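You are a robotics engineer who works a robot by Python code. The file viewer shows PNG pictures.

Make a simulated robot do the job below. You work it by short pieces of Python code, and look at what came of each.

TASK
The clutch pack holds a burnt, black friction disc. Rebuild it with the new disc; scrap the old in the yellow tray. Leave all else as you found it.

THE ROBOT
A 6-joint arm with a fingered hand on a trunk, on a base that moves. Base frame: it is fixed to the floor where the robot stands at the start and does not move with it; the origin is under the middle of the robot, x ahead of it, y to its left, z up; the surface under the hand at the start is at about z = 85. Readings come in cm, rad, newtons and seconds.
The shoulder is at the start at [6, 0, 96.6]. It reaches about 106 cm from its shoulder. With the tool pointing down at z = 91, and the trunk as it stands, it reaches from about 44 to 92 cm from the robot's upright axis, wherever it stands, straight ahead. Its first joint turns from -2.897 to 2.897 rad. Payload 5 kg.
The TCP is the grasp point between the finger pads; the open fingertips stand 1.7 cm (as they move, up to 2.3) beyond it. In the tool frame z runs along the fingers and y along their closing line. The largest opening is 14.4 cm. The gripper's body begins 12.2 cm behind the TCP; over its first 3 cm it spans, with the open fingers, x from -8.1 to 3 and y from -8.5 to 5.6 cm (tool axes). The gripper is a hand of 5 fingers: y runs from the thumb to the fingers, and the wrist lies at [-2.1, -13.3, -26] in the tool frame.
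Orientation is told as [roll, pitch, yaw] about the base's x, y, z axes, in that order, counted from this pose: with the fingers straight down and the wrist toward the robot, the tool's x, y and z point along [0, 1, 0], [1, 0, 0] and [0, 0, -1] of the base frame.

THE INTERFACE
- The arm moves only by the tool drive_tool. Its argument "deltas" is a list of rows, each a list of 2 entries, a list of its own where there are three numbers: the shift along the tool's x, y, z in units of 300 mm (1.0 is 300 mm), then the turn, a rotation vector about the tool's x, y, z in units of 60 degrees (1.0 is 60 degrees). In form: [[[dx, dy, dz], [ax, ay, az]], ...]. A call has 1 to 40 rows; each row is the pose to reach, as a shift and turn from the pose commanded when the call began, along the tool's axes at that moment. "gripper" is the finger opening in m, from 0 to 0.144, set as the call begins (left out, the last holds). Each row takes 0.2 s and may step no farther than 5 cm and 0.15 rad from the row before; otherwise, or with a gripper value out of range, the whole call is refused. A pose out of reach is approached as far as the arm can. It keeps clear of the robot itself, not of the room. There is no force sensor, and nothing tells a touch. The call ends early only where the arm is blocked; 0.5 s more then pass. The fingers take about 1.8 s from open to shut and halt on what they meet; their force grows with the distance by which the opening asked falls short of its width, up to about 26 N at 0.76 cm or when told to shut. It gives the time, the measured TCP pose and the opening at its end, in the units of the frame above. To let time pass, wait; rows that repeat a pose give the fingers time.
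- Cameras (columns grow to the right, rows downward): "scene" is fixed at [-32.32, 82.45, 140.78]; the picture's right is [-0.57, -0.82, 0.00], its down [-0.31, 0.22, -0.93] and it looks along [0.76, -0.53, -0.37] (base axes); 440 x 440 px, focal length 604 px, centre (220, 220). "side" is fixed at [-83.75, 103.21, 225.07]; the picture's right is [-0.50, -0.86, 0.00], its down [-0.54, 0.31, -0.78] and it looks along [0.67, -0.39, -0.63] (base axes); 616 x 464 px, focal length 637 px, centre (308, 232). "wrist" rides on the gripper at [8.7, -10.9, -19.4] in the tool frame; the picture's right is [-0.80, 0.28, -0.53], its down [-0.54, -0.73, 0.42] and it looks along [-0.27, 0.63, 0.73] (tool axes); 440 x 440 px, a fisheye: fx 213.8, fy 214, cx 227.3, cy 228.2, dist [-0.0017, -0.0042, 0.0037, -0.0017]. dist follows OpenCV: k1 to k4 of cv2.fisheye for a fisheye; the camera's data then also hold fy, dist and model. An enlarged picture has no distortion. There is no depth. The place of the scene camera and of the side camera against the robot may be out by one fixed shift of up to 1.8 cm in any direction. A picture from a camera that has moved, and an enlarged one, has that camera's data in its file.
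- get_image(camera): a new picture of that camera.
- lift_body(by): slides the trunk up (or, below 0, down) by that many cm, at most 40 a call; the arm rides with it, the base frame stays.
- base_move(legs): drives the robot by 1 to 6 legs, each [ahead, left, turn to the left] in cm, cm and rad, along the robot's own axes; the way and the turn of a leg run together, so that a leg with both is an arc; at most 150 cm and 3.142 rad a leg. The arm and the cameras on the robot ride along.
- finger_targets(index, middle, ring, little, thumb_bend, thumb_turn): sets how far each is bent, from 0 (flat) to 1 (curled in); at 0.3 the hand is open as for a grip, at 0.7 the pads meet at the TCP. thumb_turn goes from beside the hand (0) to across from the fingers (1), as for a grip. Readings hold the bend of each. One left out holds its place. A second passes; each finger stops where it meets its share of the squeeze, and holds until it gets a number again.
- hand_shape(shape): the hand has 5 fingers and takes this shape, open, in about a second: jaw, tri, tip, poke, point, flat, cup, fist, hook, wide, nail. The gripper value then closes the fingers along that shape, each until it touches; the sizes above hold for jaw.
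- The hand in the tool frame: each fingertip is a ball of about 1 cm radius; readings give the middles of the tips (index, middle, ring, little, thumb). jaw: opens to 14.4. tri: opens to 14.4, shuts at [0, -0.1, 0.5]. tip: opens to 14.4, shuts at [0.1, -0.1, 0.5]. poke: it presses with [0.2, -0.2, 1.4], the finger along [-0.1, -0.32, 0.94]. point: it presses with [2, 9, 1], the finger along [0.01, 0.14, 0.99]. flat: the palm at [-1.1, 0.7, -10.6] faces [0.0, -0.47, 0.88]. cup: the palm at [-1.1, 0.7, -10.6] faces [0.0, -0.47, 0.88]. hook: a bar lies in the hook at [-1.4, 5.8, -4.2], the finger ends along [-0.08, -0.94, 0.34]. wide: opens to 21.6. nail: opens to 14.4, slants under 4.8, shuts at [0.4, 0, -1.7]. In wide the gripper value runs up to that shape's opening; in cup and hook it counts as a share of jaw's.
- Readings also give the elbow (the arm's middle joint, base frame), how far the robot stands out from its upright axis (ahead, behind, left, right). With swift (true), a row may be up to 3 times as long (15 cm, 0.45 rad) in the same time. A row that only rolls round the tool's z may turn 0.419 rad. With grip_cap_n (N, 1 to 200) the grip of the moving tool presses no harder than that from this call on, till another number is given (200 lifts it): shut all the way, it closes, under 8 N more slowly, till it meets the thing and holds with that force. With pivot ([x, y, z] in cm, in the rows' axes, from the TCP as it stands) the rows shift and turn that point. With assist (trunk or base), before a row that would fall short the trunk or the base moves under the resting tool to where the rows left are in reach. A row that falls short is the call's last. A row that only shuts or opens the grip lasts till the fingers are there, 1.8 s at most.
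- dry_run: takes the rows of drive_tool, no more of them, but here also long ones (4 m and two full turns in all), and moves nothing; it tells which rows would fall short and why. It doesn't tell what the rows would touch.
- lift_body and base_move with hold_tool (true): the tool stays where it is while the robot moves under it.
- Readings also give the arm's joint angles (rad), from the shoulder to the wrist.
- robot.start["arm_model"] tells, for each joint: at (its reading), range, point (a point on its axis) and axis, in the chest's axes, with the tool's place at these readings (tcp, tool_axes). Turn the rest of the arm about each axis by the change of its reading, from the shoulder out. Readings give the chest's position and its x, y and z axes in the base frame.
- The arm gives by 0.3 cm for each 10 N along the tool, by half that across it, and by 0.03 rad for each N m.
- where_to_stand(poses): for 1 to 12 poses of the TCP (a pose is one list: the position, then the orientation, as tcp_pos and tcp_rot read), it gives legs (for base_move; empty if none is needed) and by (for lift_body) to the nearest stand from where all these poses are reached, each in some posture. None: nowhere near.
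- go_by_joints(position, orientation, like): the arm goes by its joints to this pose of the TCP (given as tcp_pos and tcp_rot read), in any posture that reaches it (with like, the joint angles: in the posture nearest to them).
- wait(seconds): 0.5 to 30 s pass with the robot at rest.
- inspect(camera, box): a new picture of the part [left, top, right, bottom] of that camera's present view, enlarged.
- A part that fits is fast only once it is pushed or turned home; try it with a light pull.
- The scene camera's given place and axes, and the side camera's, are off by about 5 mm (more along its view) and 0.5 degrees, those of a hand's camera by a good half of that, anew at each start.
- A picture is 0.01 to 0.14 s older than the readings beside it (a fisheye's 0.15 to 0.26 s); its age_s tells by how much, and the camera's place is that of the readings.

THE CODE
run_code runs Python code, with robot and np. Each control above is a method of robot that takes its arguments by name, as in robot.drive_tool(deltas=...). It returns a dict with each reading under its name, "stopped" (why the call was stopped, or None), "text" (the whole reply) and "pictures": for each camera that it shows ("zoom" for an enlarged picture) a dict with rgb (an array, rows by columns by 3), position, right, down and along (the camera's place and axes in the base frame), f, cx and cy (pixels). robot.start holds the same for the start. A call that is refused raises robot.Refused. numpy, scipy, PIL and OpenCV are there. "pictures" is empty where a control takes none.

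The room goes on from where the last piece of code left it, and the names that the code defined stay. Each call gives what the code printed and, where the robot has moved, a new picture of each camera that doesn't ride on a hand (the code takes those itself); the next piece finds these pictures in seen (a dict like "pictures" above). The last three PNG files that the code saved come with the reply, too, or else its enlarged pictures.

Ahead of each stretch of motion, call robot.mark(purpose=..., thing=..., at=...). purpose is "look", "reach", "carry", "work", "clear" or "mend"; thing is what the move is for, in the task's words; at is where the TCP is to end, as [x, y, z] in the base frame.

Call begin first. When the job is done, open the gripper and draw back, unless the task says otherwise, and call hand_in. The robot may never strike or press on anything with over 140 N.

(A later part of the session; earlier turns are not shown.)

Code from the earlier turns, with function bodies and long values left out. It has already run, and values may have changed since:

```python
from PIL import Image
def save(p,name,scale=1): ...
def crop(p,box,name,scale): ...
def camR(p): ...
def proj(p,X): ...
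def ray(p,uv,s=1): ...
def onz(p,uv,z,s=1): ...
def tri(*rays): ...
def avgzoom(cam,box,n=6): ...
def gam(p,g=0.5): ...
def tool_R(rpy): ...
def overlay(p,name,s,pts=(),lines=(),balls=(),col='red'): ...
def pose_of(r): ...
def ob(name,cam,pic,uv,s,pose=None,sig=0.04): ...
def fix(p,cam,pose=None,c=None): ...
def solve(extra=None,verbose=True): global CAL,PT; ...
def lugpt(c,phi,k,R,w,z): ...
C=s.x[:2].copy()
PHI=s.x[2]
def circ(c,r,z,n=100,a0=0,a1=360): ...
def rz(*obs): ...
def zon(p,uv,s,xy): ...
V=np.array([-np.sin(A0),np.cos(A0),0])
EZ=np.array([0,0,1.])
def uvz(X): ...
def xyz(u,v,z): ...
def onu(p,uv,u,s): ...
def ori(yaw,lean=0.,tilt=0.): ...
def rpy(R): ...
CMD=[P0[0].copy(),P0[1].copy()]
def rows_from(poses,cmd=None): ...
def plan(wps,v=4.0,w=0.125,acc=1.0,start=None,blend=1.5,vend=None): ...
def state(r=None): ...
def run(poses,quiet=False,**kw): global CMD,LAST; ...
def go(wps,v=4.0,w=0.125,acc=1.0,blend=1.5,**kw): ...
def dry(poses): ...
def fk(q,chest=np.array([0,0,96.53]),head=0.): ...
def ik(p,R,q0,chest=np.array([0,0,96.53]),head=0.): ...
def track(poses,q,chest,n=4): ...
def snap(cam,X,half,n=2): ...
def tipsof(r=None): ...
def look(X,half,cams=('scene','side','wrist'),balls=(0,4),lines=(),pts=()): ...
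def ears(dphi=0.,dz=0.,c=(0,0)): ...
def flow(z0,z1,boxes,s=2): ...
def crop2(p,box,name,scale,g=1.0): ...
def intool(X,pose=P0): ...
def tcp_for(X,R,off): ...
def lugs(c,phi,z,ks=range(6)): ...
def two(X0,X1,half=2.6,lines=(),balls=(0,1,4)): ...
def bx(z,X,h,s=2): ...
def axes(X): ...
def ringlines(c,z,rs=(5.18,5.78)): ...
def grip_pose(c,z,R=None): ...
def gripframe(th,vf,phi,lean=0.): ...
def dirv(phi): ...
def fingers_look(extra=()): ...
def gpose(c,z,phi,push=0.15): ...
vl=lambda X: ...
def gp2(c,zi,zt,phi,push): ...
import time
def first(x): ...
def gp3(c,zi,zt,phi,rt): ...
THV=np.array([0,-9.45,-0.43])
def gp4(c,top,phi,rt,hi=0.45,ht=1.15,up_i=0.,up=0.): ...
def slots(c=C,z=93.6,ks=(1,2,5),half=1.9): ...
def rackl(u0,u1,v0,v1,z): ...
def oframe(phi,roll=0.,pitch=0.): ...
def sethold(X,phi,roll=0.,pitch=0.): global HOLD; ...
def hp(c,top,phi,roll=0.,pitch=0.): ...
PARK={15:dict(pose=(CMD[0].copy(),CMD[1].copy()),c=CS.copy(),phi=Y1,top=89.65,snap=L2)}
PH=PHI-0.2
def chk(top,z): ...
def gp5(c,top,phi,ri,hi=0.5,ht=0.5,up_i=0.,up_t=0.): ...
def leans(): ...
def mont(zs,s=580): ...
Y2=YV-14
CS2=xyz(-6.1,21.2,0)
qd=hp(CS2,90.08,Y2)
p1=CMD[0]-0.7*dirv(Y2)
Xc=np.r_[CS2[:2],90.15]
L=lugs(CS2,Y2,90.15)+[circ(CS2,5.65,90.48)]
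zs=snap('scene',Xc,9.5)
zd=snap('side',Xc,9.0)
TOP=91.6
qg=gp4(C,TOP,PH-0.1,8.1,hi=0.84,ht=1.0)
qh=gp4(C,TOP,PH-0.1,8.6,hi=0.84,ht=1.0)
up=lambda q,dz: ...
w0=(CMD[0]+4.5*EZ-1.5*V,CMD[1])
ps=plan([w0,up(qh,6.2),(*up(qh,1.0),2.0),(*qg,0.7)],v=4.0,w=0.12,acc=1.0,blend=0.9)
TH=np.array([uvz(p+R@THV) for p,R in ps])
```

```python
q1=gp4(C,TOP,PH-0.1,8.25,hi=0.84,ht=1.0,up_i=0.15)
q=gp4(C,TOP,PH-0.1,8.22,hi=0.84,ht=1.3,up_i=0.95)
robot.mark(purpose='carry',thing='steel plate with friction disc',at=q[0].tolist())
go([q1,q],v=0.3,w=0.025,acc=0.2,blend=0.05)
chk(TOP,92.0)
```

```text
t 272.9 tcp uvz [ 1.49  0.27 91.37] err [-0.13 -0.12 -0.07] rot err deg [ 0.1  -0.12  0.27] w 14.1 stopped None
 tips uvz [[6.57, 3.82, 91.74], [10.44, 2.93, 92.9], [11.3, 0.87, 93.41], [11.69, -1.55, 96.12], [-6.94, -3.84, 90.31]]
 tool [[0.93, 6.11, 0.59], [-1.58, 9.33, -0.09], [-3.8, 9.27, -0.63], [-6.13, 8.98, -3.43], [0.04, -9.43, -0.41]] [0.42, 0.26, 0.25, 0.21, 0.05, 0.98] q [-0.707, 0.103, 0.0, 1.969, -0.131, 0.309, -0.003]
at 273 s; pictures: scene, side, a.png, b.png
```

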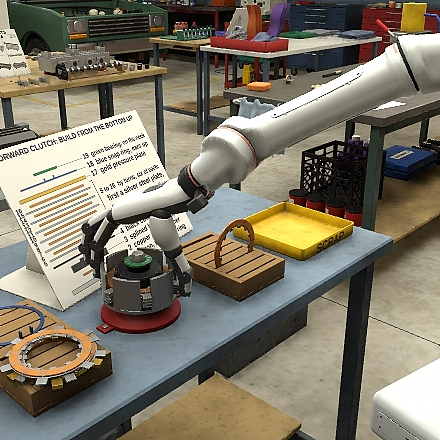

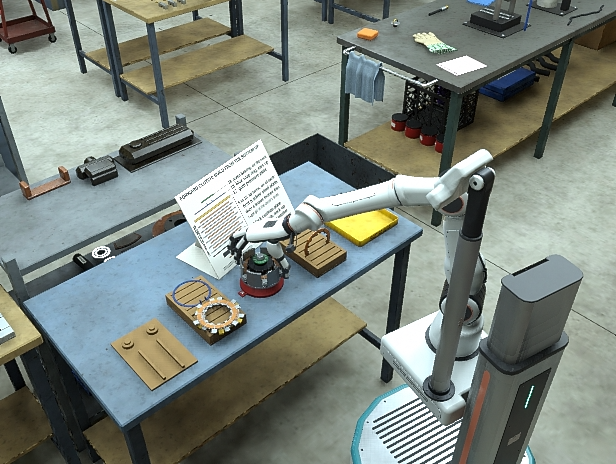

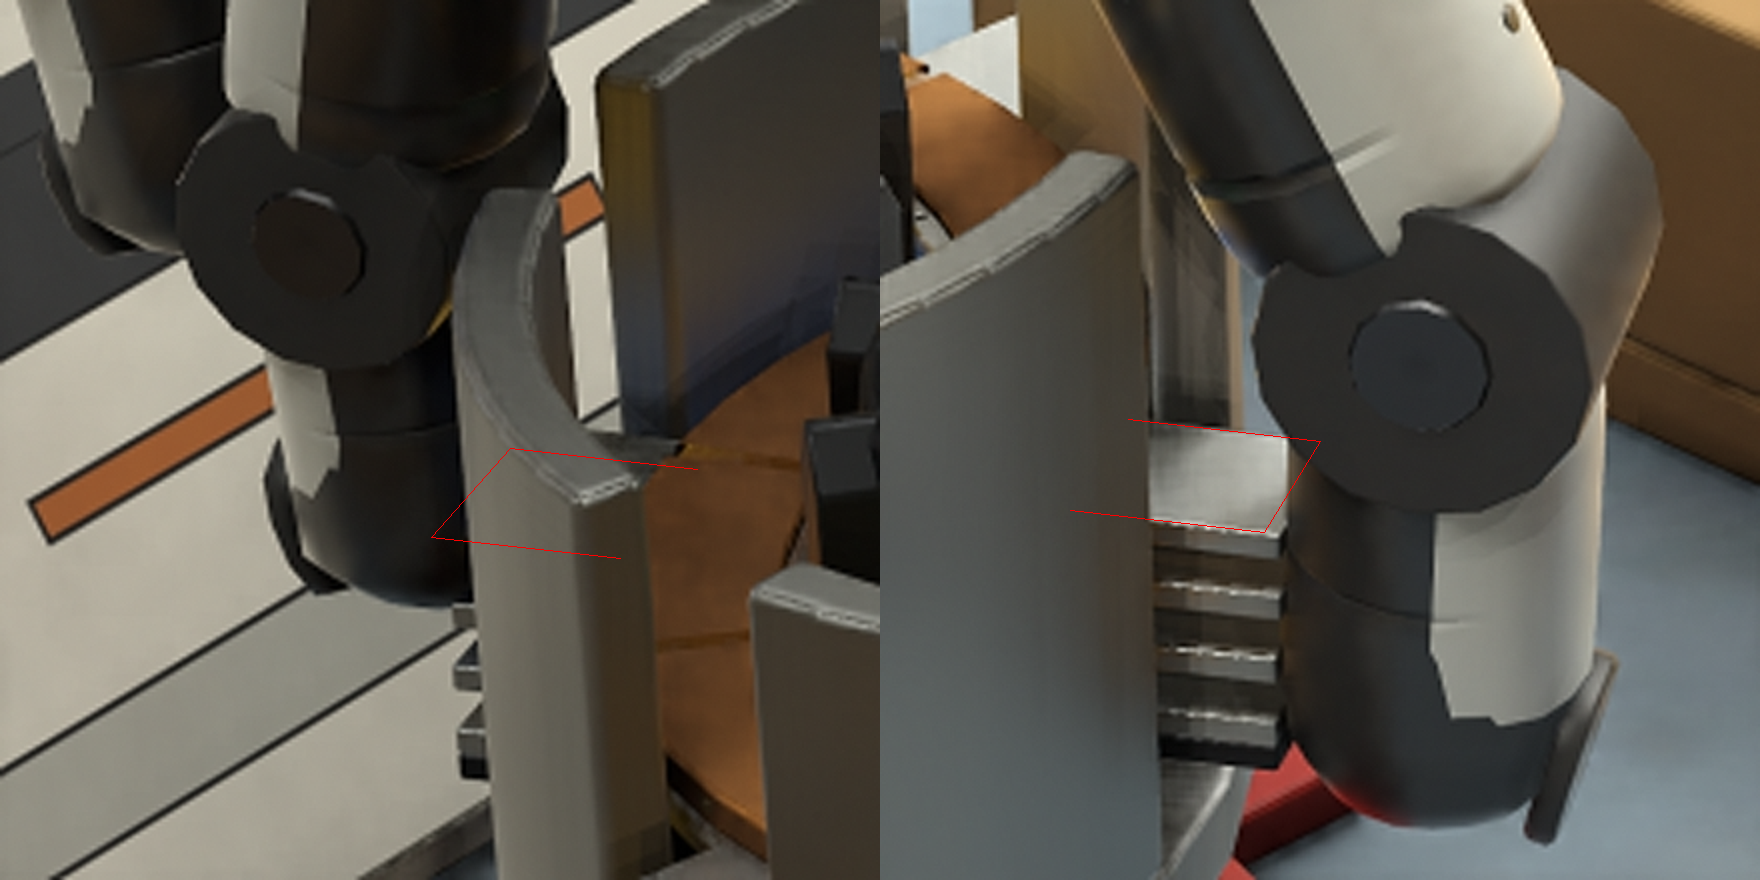

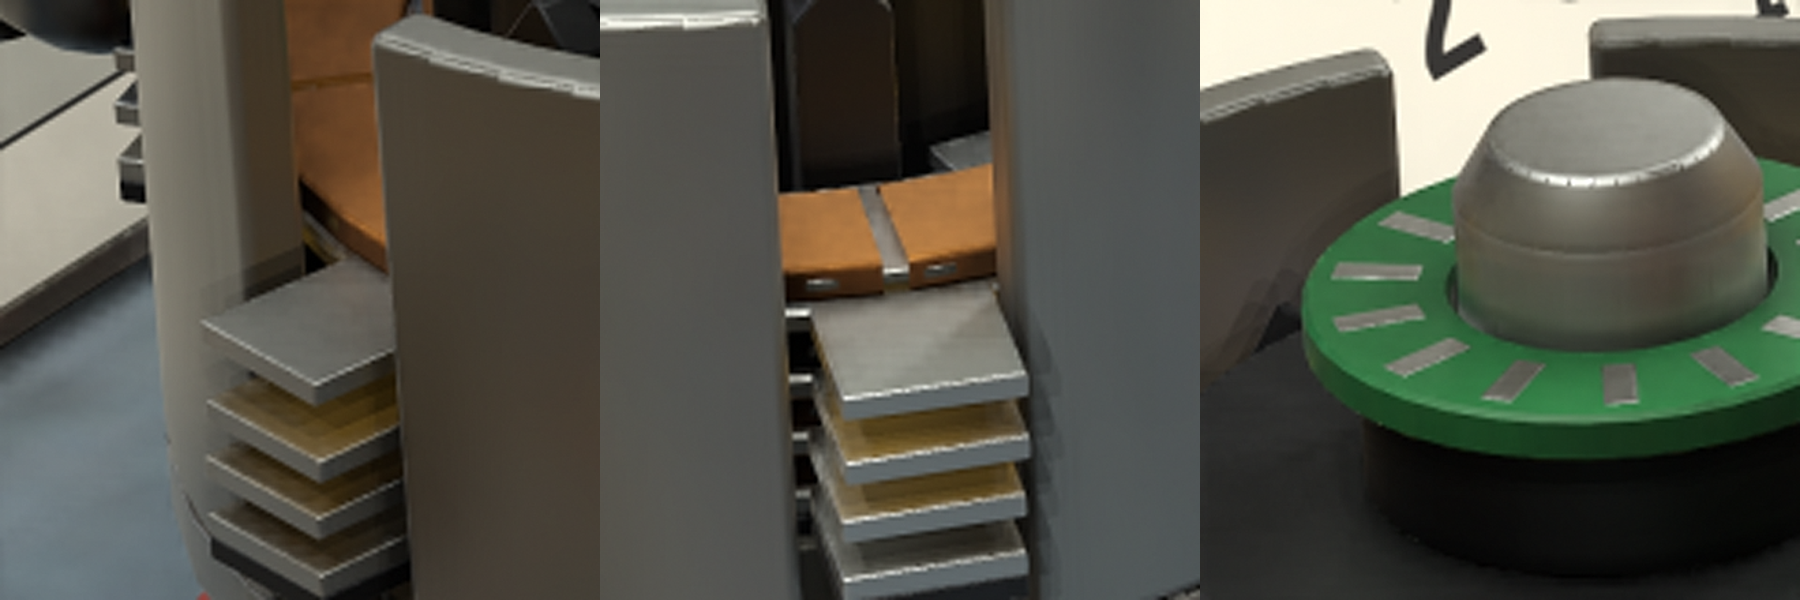

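```python
q=gp4(C,TOP,PH-0.1,8.0,hi=0.84,ht=1.35,up_i=0.42)
robot.mark(purpose='mend',thing='steel plate with friction disc',at=q[0].tolist())
go([q],v=0.3,w=0.025,acc=0.2)
chk(TOP,92.0)
```

```text
t 274.0 tcp uvz [ 1.56  0.3  91.26] err [-0.02 -0.05 -0.29] rot err deg [-0.05  0.06  0.28] w 13.95 stopped None
 tips uvz [[6.52, 3.75, 91.56], [10.47, 2.95, 92.48], [11.42, 0.92, 93.03], [11.88, -1.46, 95.77], [-6.97, -3.88, 90.48]]
 tool [[0.9, 5.97, 0.46], [-1.56, 9.25, -0.06], [-3.8, 9.27, -0.63], [-6.13, 8.98, -3.43], [0.02, -9.52, -0.42]] [0.43, 0.26, 0.25, 0.21, 0.04, 0.97] q [-0.705, 0.122, 0.0, 1.934, -0.138, 0.358, -0.023]
at 274 s; pictures: scene, side, a.png, b.png
```

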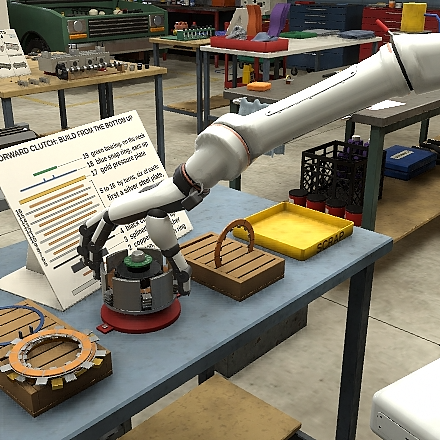

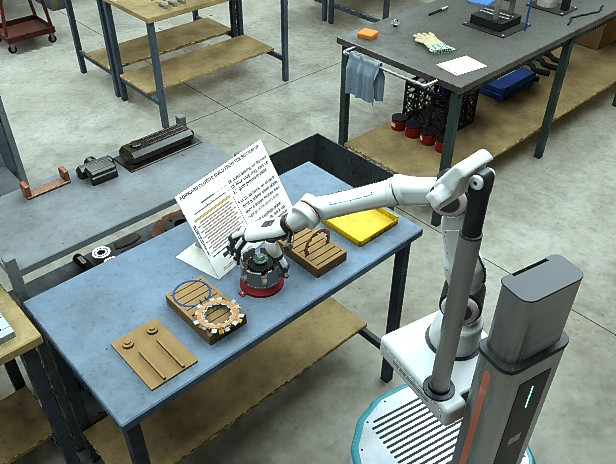

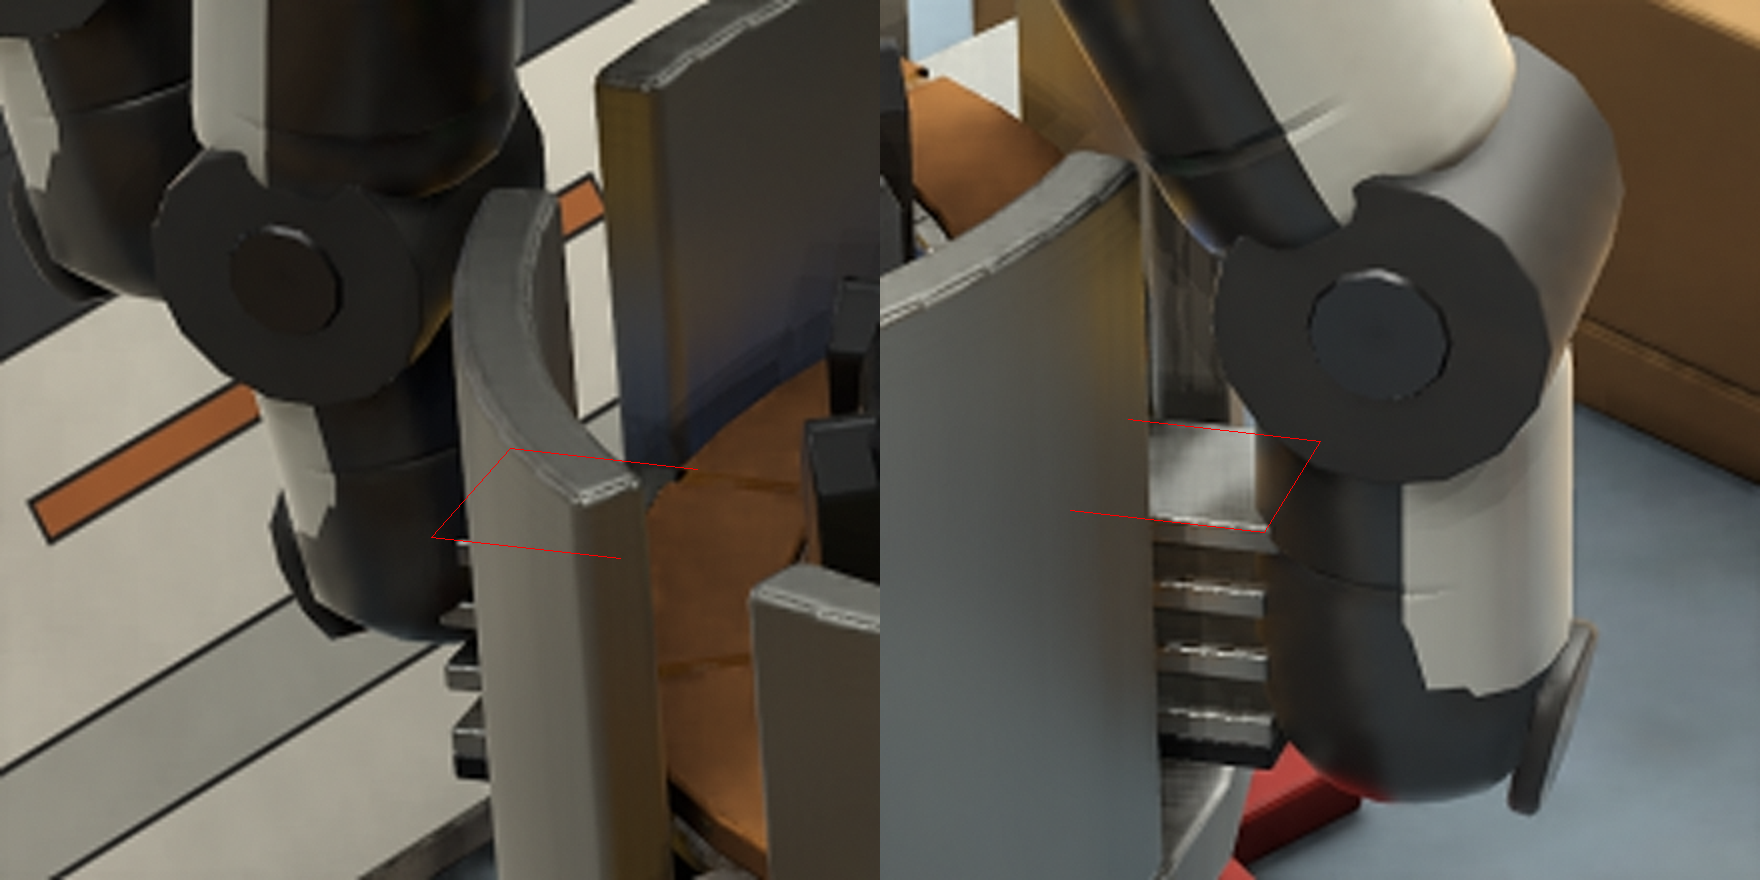

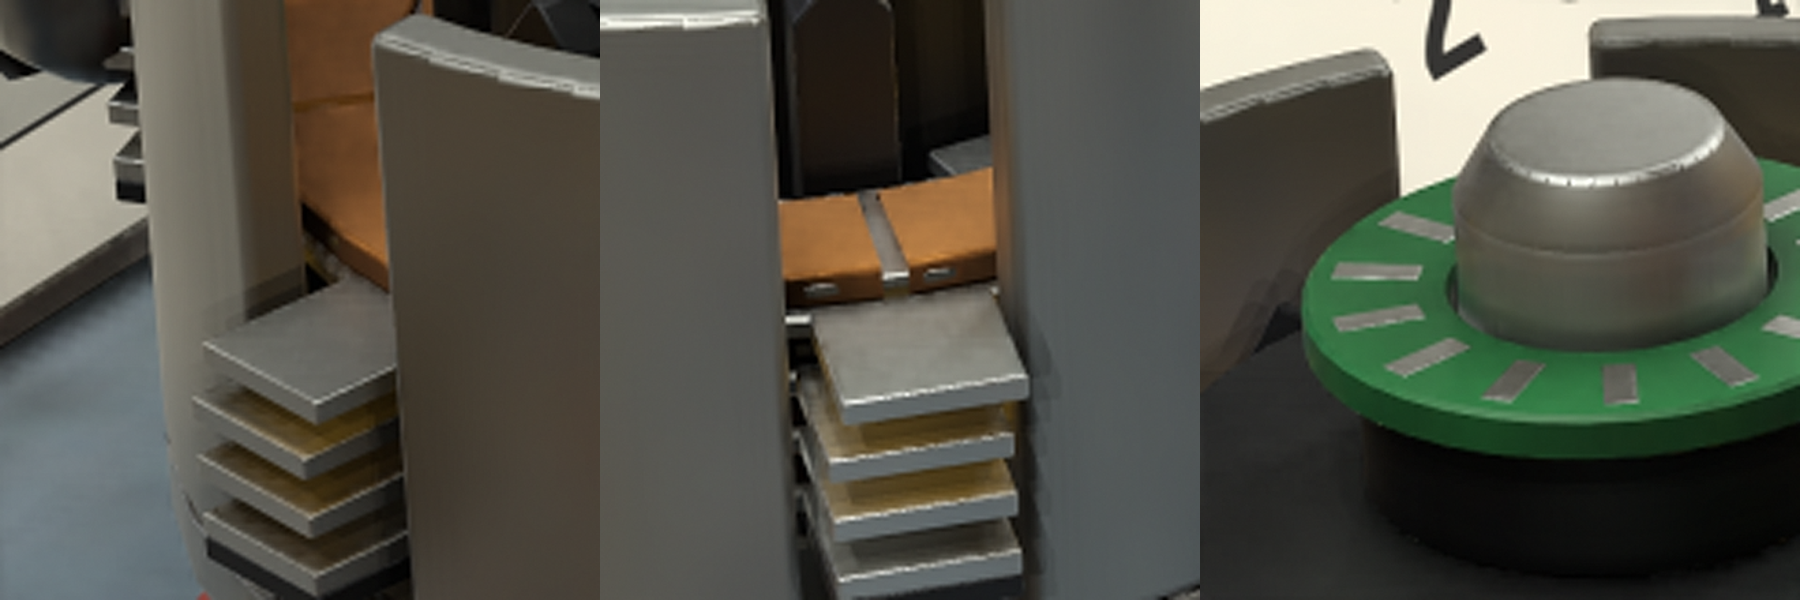

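```python
q=gp4(C,TOP,PH-0.1,7.92,hi=0.84,ht=1.38,up_i=0.30)
go([q],v=0.2,w=0.02,acc=0.2,quiet=True)
LAST=robot.finger_targets(index=0.487); state()
q=gp4(C,TOP,PH-0.1,7.48,hi=0.84,ht=1.38,up_i=0.36)
robot.mark(purpose='reach',thing='steel plate with friction disc',at=q[0].tolist())
go([q],v=0.2,w=0.02,acc=0.1)
chk(TOP,92.0)
```

```text
t 275.6 tcp uvz [ 1.67  0.31 91.02] err [-0.08 -0.02 -0.13] rot err deg [-0.26  0.18  0.21] w 13.91 stopped None
 tips uvz [[6.56, 3.76, 91.22], [10.59, 2.98, 92.21], [11.54, 0.95, 92.76], [12.01, -1.44, 95.49], [-6.85, -3.88, 90.27]]
 tool [[0.92, 5.89, 0.53], [-1.56, 9.25, -0.06], [-3.8, 9.27, -0.63], [-6.13, 8.98, -3.43], [0.02, -9.52, -0.42]] [0.43, 0.26, 0.25, 0.21, 0.06, 0.97] q [-0.707, 0.127, 0.0, 1.934, -0.14, 0.36, -0.021]
t 276.8 tcp uvz [ 1.78  0.44 91.09] err [ 0.2   0.07 -0.15] rot err deg [-0.04  0.02  0.05] w 13.86 stopped None
 tips uvz [[6.61, 3.72, 91.27], [10.69, 3.14, 92.28], [11.65, 1.11, 92.84], [12.13, -1.27, 95.57], [-6.78, -3.87, 90.34]]
 tool [[0.78, 5.76, 0.53], [-1.56, 9.25, -0.06], [-3.8, 9.27, -0.63], [-6.13, 8.98, -3.43], [-0.04, -9.61, -0.43]] [0.44, 0.26, 0.25, 0.21, 0.03, 0.98] q [-0.707, 0.134, 0.0, 1.925, -0.134, 0.361, -0.028]
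at 277 s; pictures: scene, side, a.png, b.png
```

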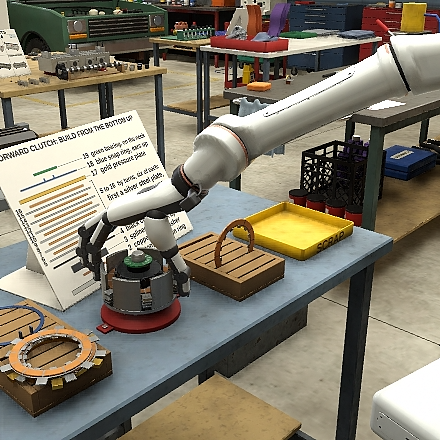

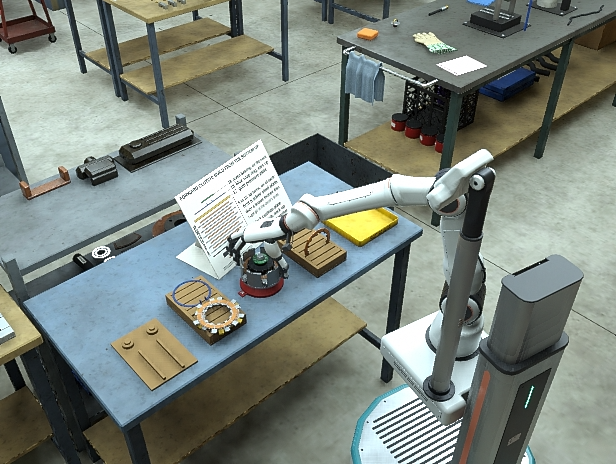

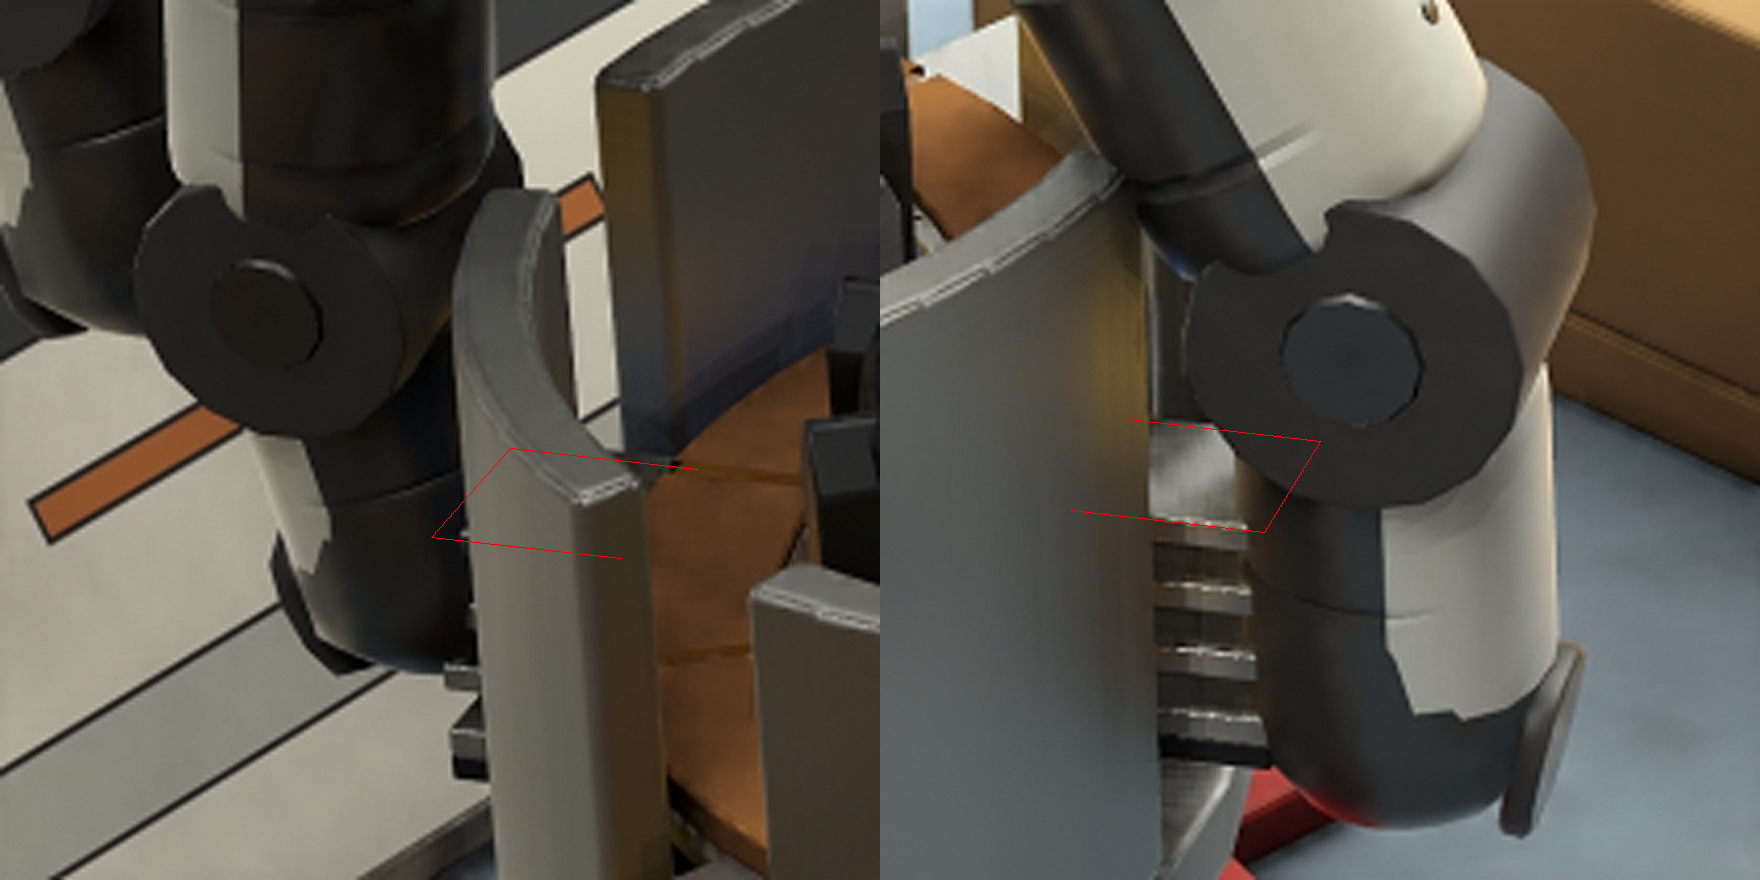

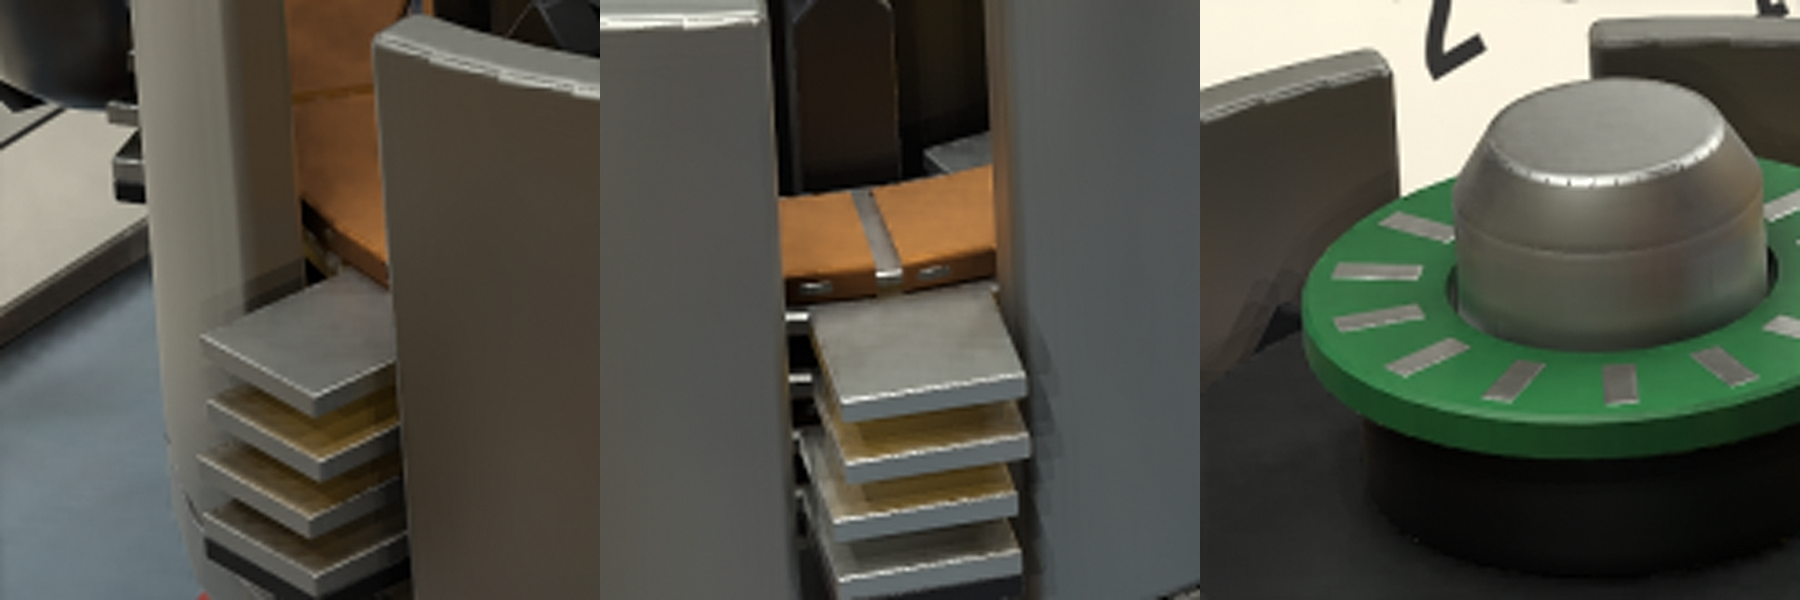

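```python
q=gp4(C,TOP,PH-0.1,7.48,hi=0.84,ht=1.38,up_i=1.1,up=0.05)
robot.mark(purpose='carry',thing='steel plate with friction disc',at=q[0].tolist())
go([q],v=0.12,w=0.008,acc=0.06)
chk(TOP,92.5)
```

```text
t 278.5 tcp uvz [ 1.94  0.41 91.51] err [ 0.06  0.11 -0.05] rot err deg [-0.06 -0.44 -0.07] w 13.6 stopped None
 tips uvz [[6.47, 3.69, 91.95], [10.79, 3.08, 93.1], [11.73, 1.04, 93.64], [12.11, -1.41, 96.33], [-6.55, -3.89, 90.41]]
 tool [[0.91, 5.52, 0.5], [-1.56, 9.25, -0.06], [-3.8, 9.27, -0.63], [-6.13, 8.98, -3.43], [-0.05, -9.56, -0.51]] [0.45, 0.26, 0.25, 0.21, 0.02, 0.97] q [-0.702, 0.112, 0.0, 1.958, -0.093, 0.297, -0.038]
at 278 s; pictures: scene, side, a.png, b.png
```

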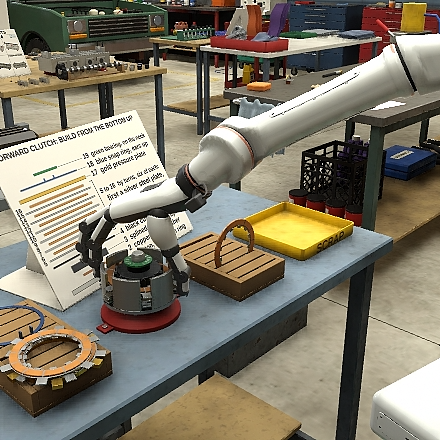

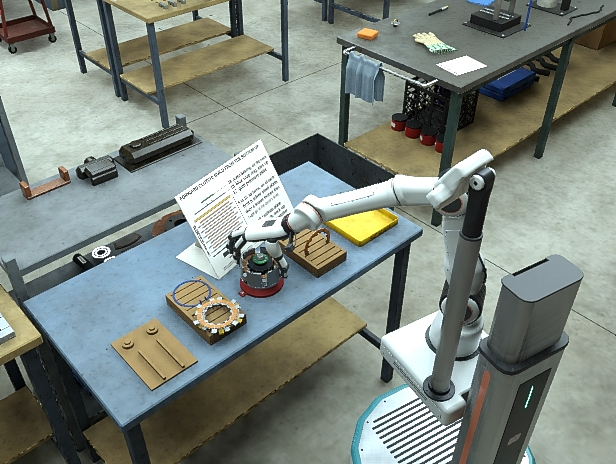

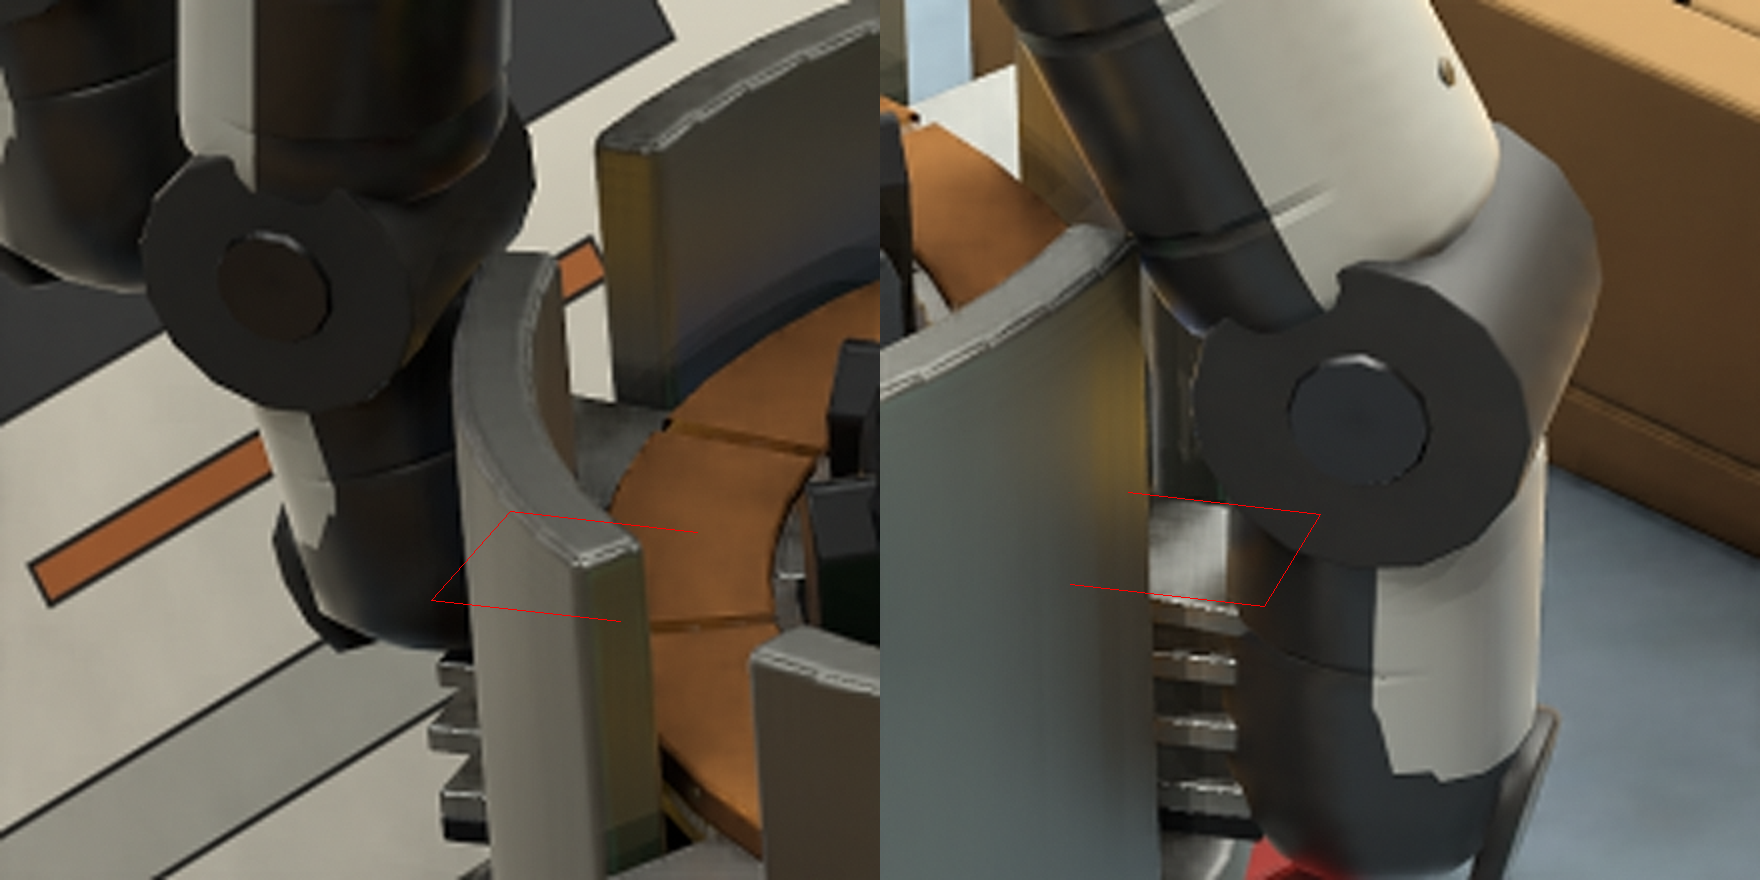

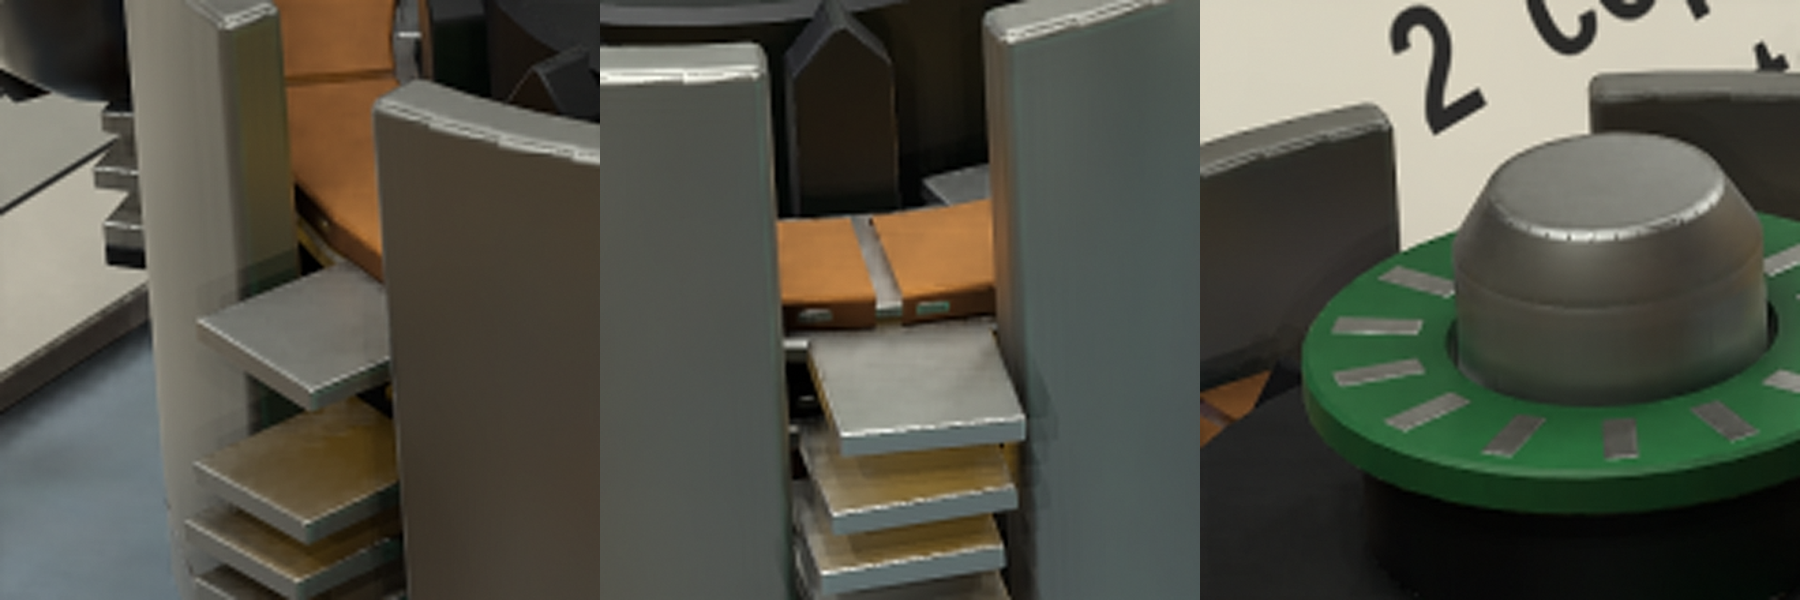

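```python
q=gp4(C,TOP,PH-0.1,7.46,hi=0.84,ht=1.38,up_i=0.65,up=0.8)
go([q],v=0.2,w=0.015,acc=0.1)
chk(TOP,92.5)
```

```text
t 279.6 tcp uvz [ 1.88  0.42 92.04] err [ 0.13  0.11 -0.12] rot err deg [ 0.08  0.05 -0.06] w 13.57 stopped None
 tips uvz [[6.42, 3.71, 92.33], [10.76, 3.12, 93.41], [11.71, 1.09, 93.97], [12.14, -1.31, 96.7], [-6.56, -3.75, 91.06]]
 tool [[0.91, 5.52, 0.5], [-1.56, 9.25, -0.06], [-3.8, 9.27, -0.63], [-6.13, 8.98, -3.43], [0.05, -9.46, -0.37]] [0.45, 0.26, 0.25, 0.21, 0.02, 0.97] q [-0.705, 0.119, 0.0, 1.925, -0.131, 0.356, -0.033]
at 280 s; pictures: scene, side, a.png, b.png
```

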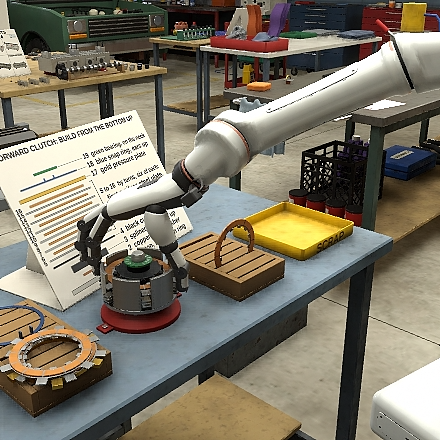

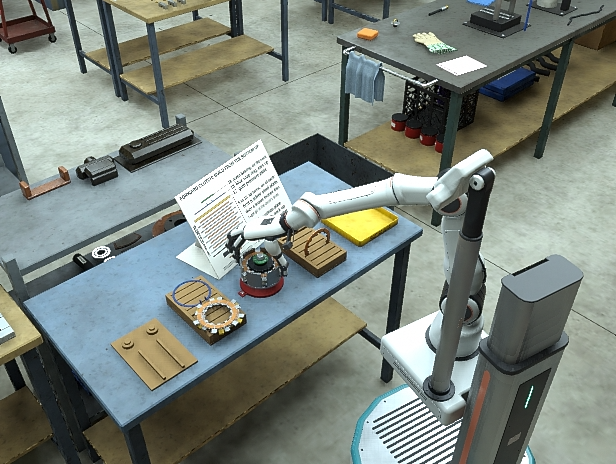

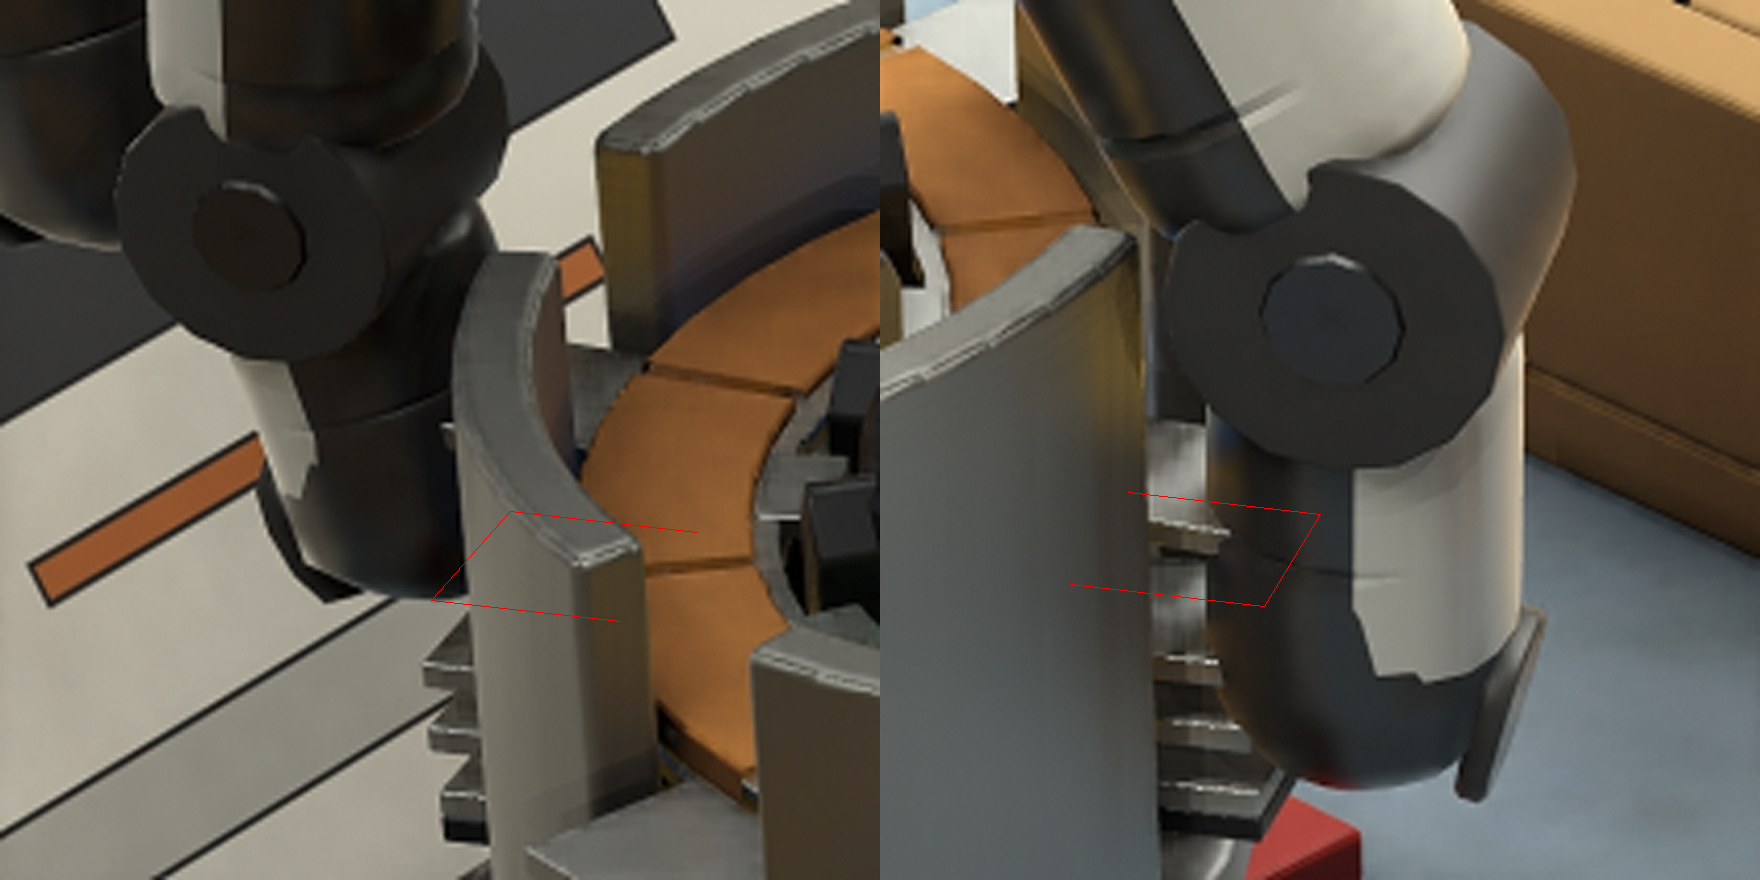

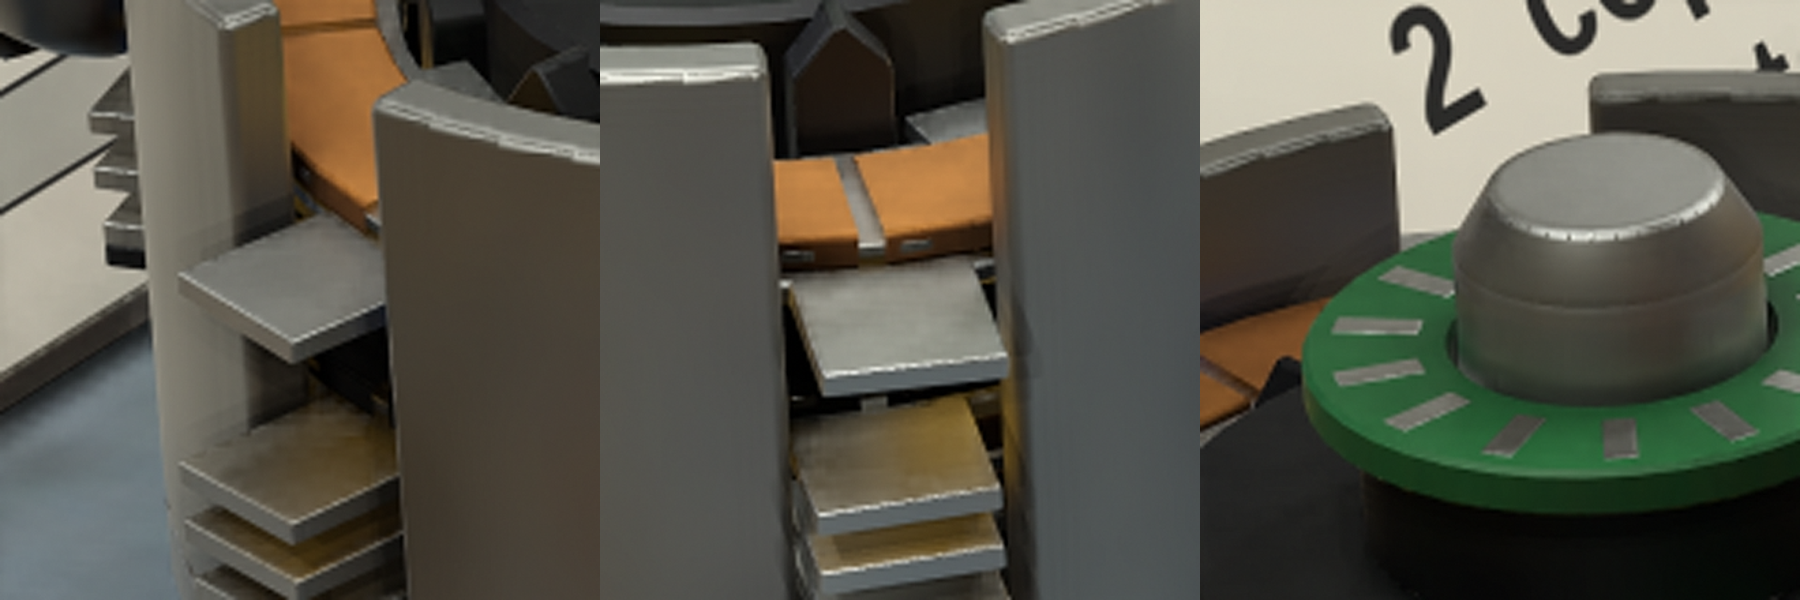

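```python
sethold(np.r_[C[:2],92.55]+0.1*dirv(PHI),PHI,0,3.2)
q1=hp(C,93.5,PHI,0,2.0); q2=hp(C,95.6,PHI,0,0.5); q3=hp(C,98.5,PHI,0,0.5)
robot.mark(purpose='carry',thing='steel plate with friction disc',at=q3[0].tolist())
go([(*q1,0.4),(*q2,0.7),(*q3,1.5)],v=1.5,w=0.04,acc=0.3,blend=0.2)
def heldlook(c,top,phi):
    Xc=np.r_[c[:2],top]; ims=[]
    for X in (Xc+7.3*dirv(phi),Xc-7.3*dirv(phi)):
        zz=snap('scene',X,3.0); overlay(zz,'a.png',2,lines=lugs(c,phi,top,[0,3])); ims.append(Image.open('a.png').copy())
    Mo=Image.new('RGB',(1760,880)); Mo.paste(ims[0],(0,0)); Mo.paste(ims[1],(880,0)); Mo.save('a.png')
    L=lugs(c,phi,top)+[circ(c,5.65,top+0.33)]
    zs=snap('scene',Xc,8.5); overlay(zs,'b.png',2,lines=L)
    zd=snap('side',Xc,8.0); overlay(zd,'c.png',1.6,lines=L)
heldlook(C,98.6,PHI)
```

```text
t 282.2 tcp uvz [ 1.91  0.42 97.91] err [-0.02  0.04 -0.12] rot err deg [-0.22 -0.1   0.1 ] w 13.59 stopped None
 tips uvz [[6.47, 3.71, 97.95], [10.85, 3.12, 98.85], [11.82, 1.1, 99.4], [12.36, -1.25, 102.15], [-6.57, -3.74, 97.37]]
 tool [[0.91, 5.52, 0.5], [-1.56, 9.25, -0.06], [-3.8, 9.27, -0.63], [-6.13, 8.98, -3.43], [0.05, -9.46, -0.37]] [0.45, 0.26, 0.25, 0.21, 0.03, 0.97] q [-0.703, 0.091, 0.0, 1.791, -0.168, 0.597, -0.12]
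at 282 s; pictures: scene, side, a.png, b.png, c.png
```

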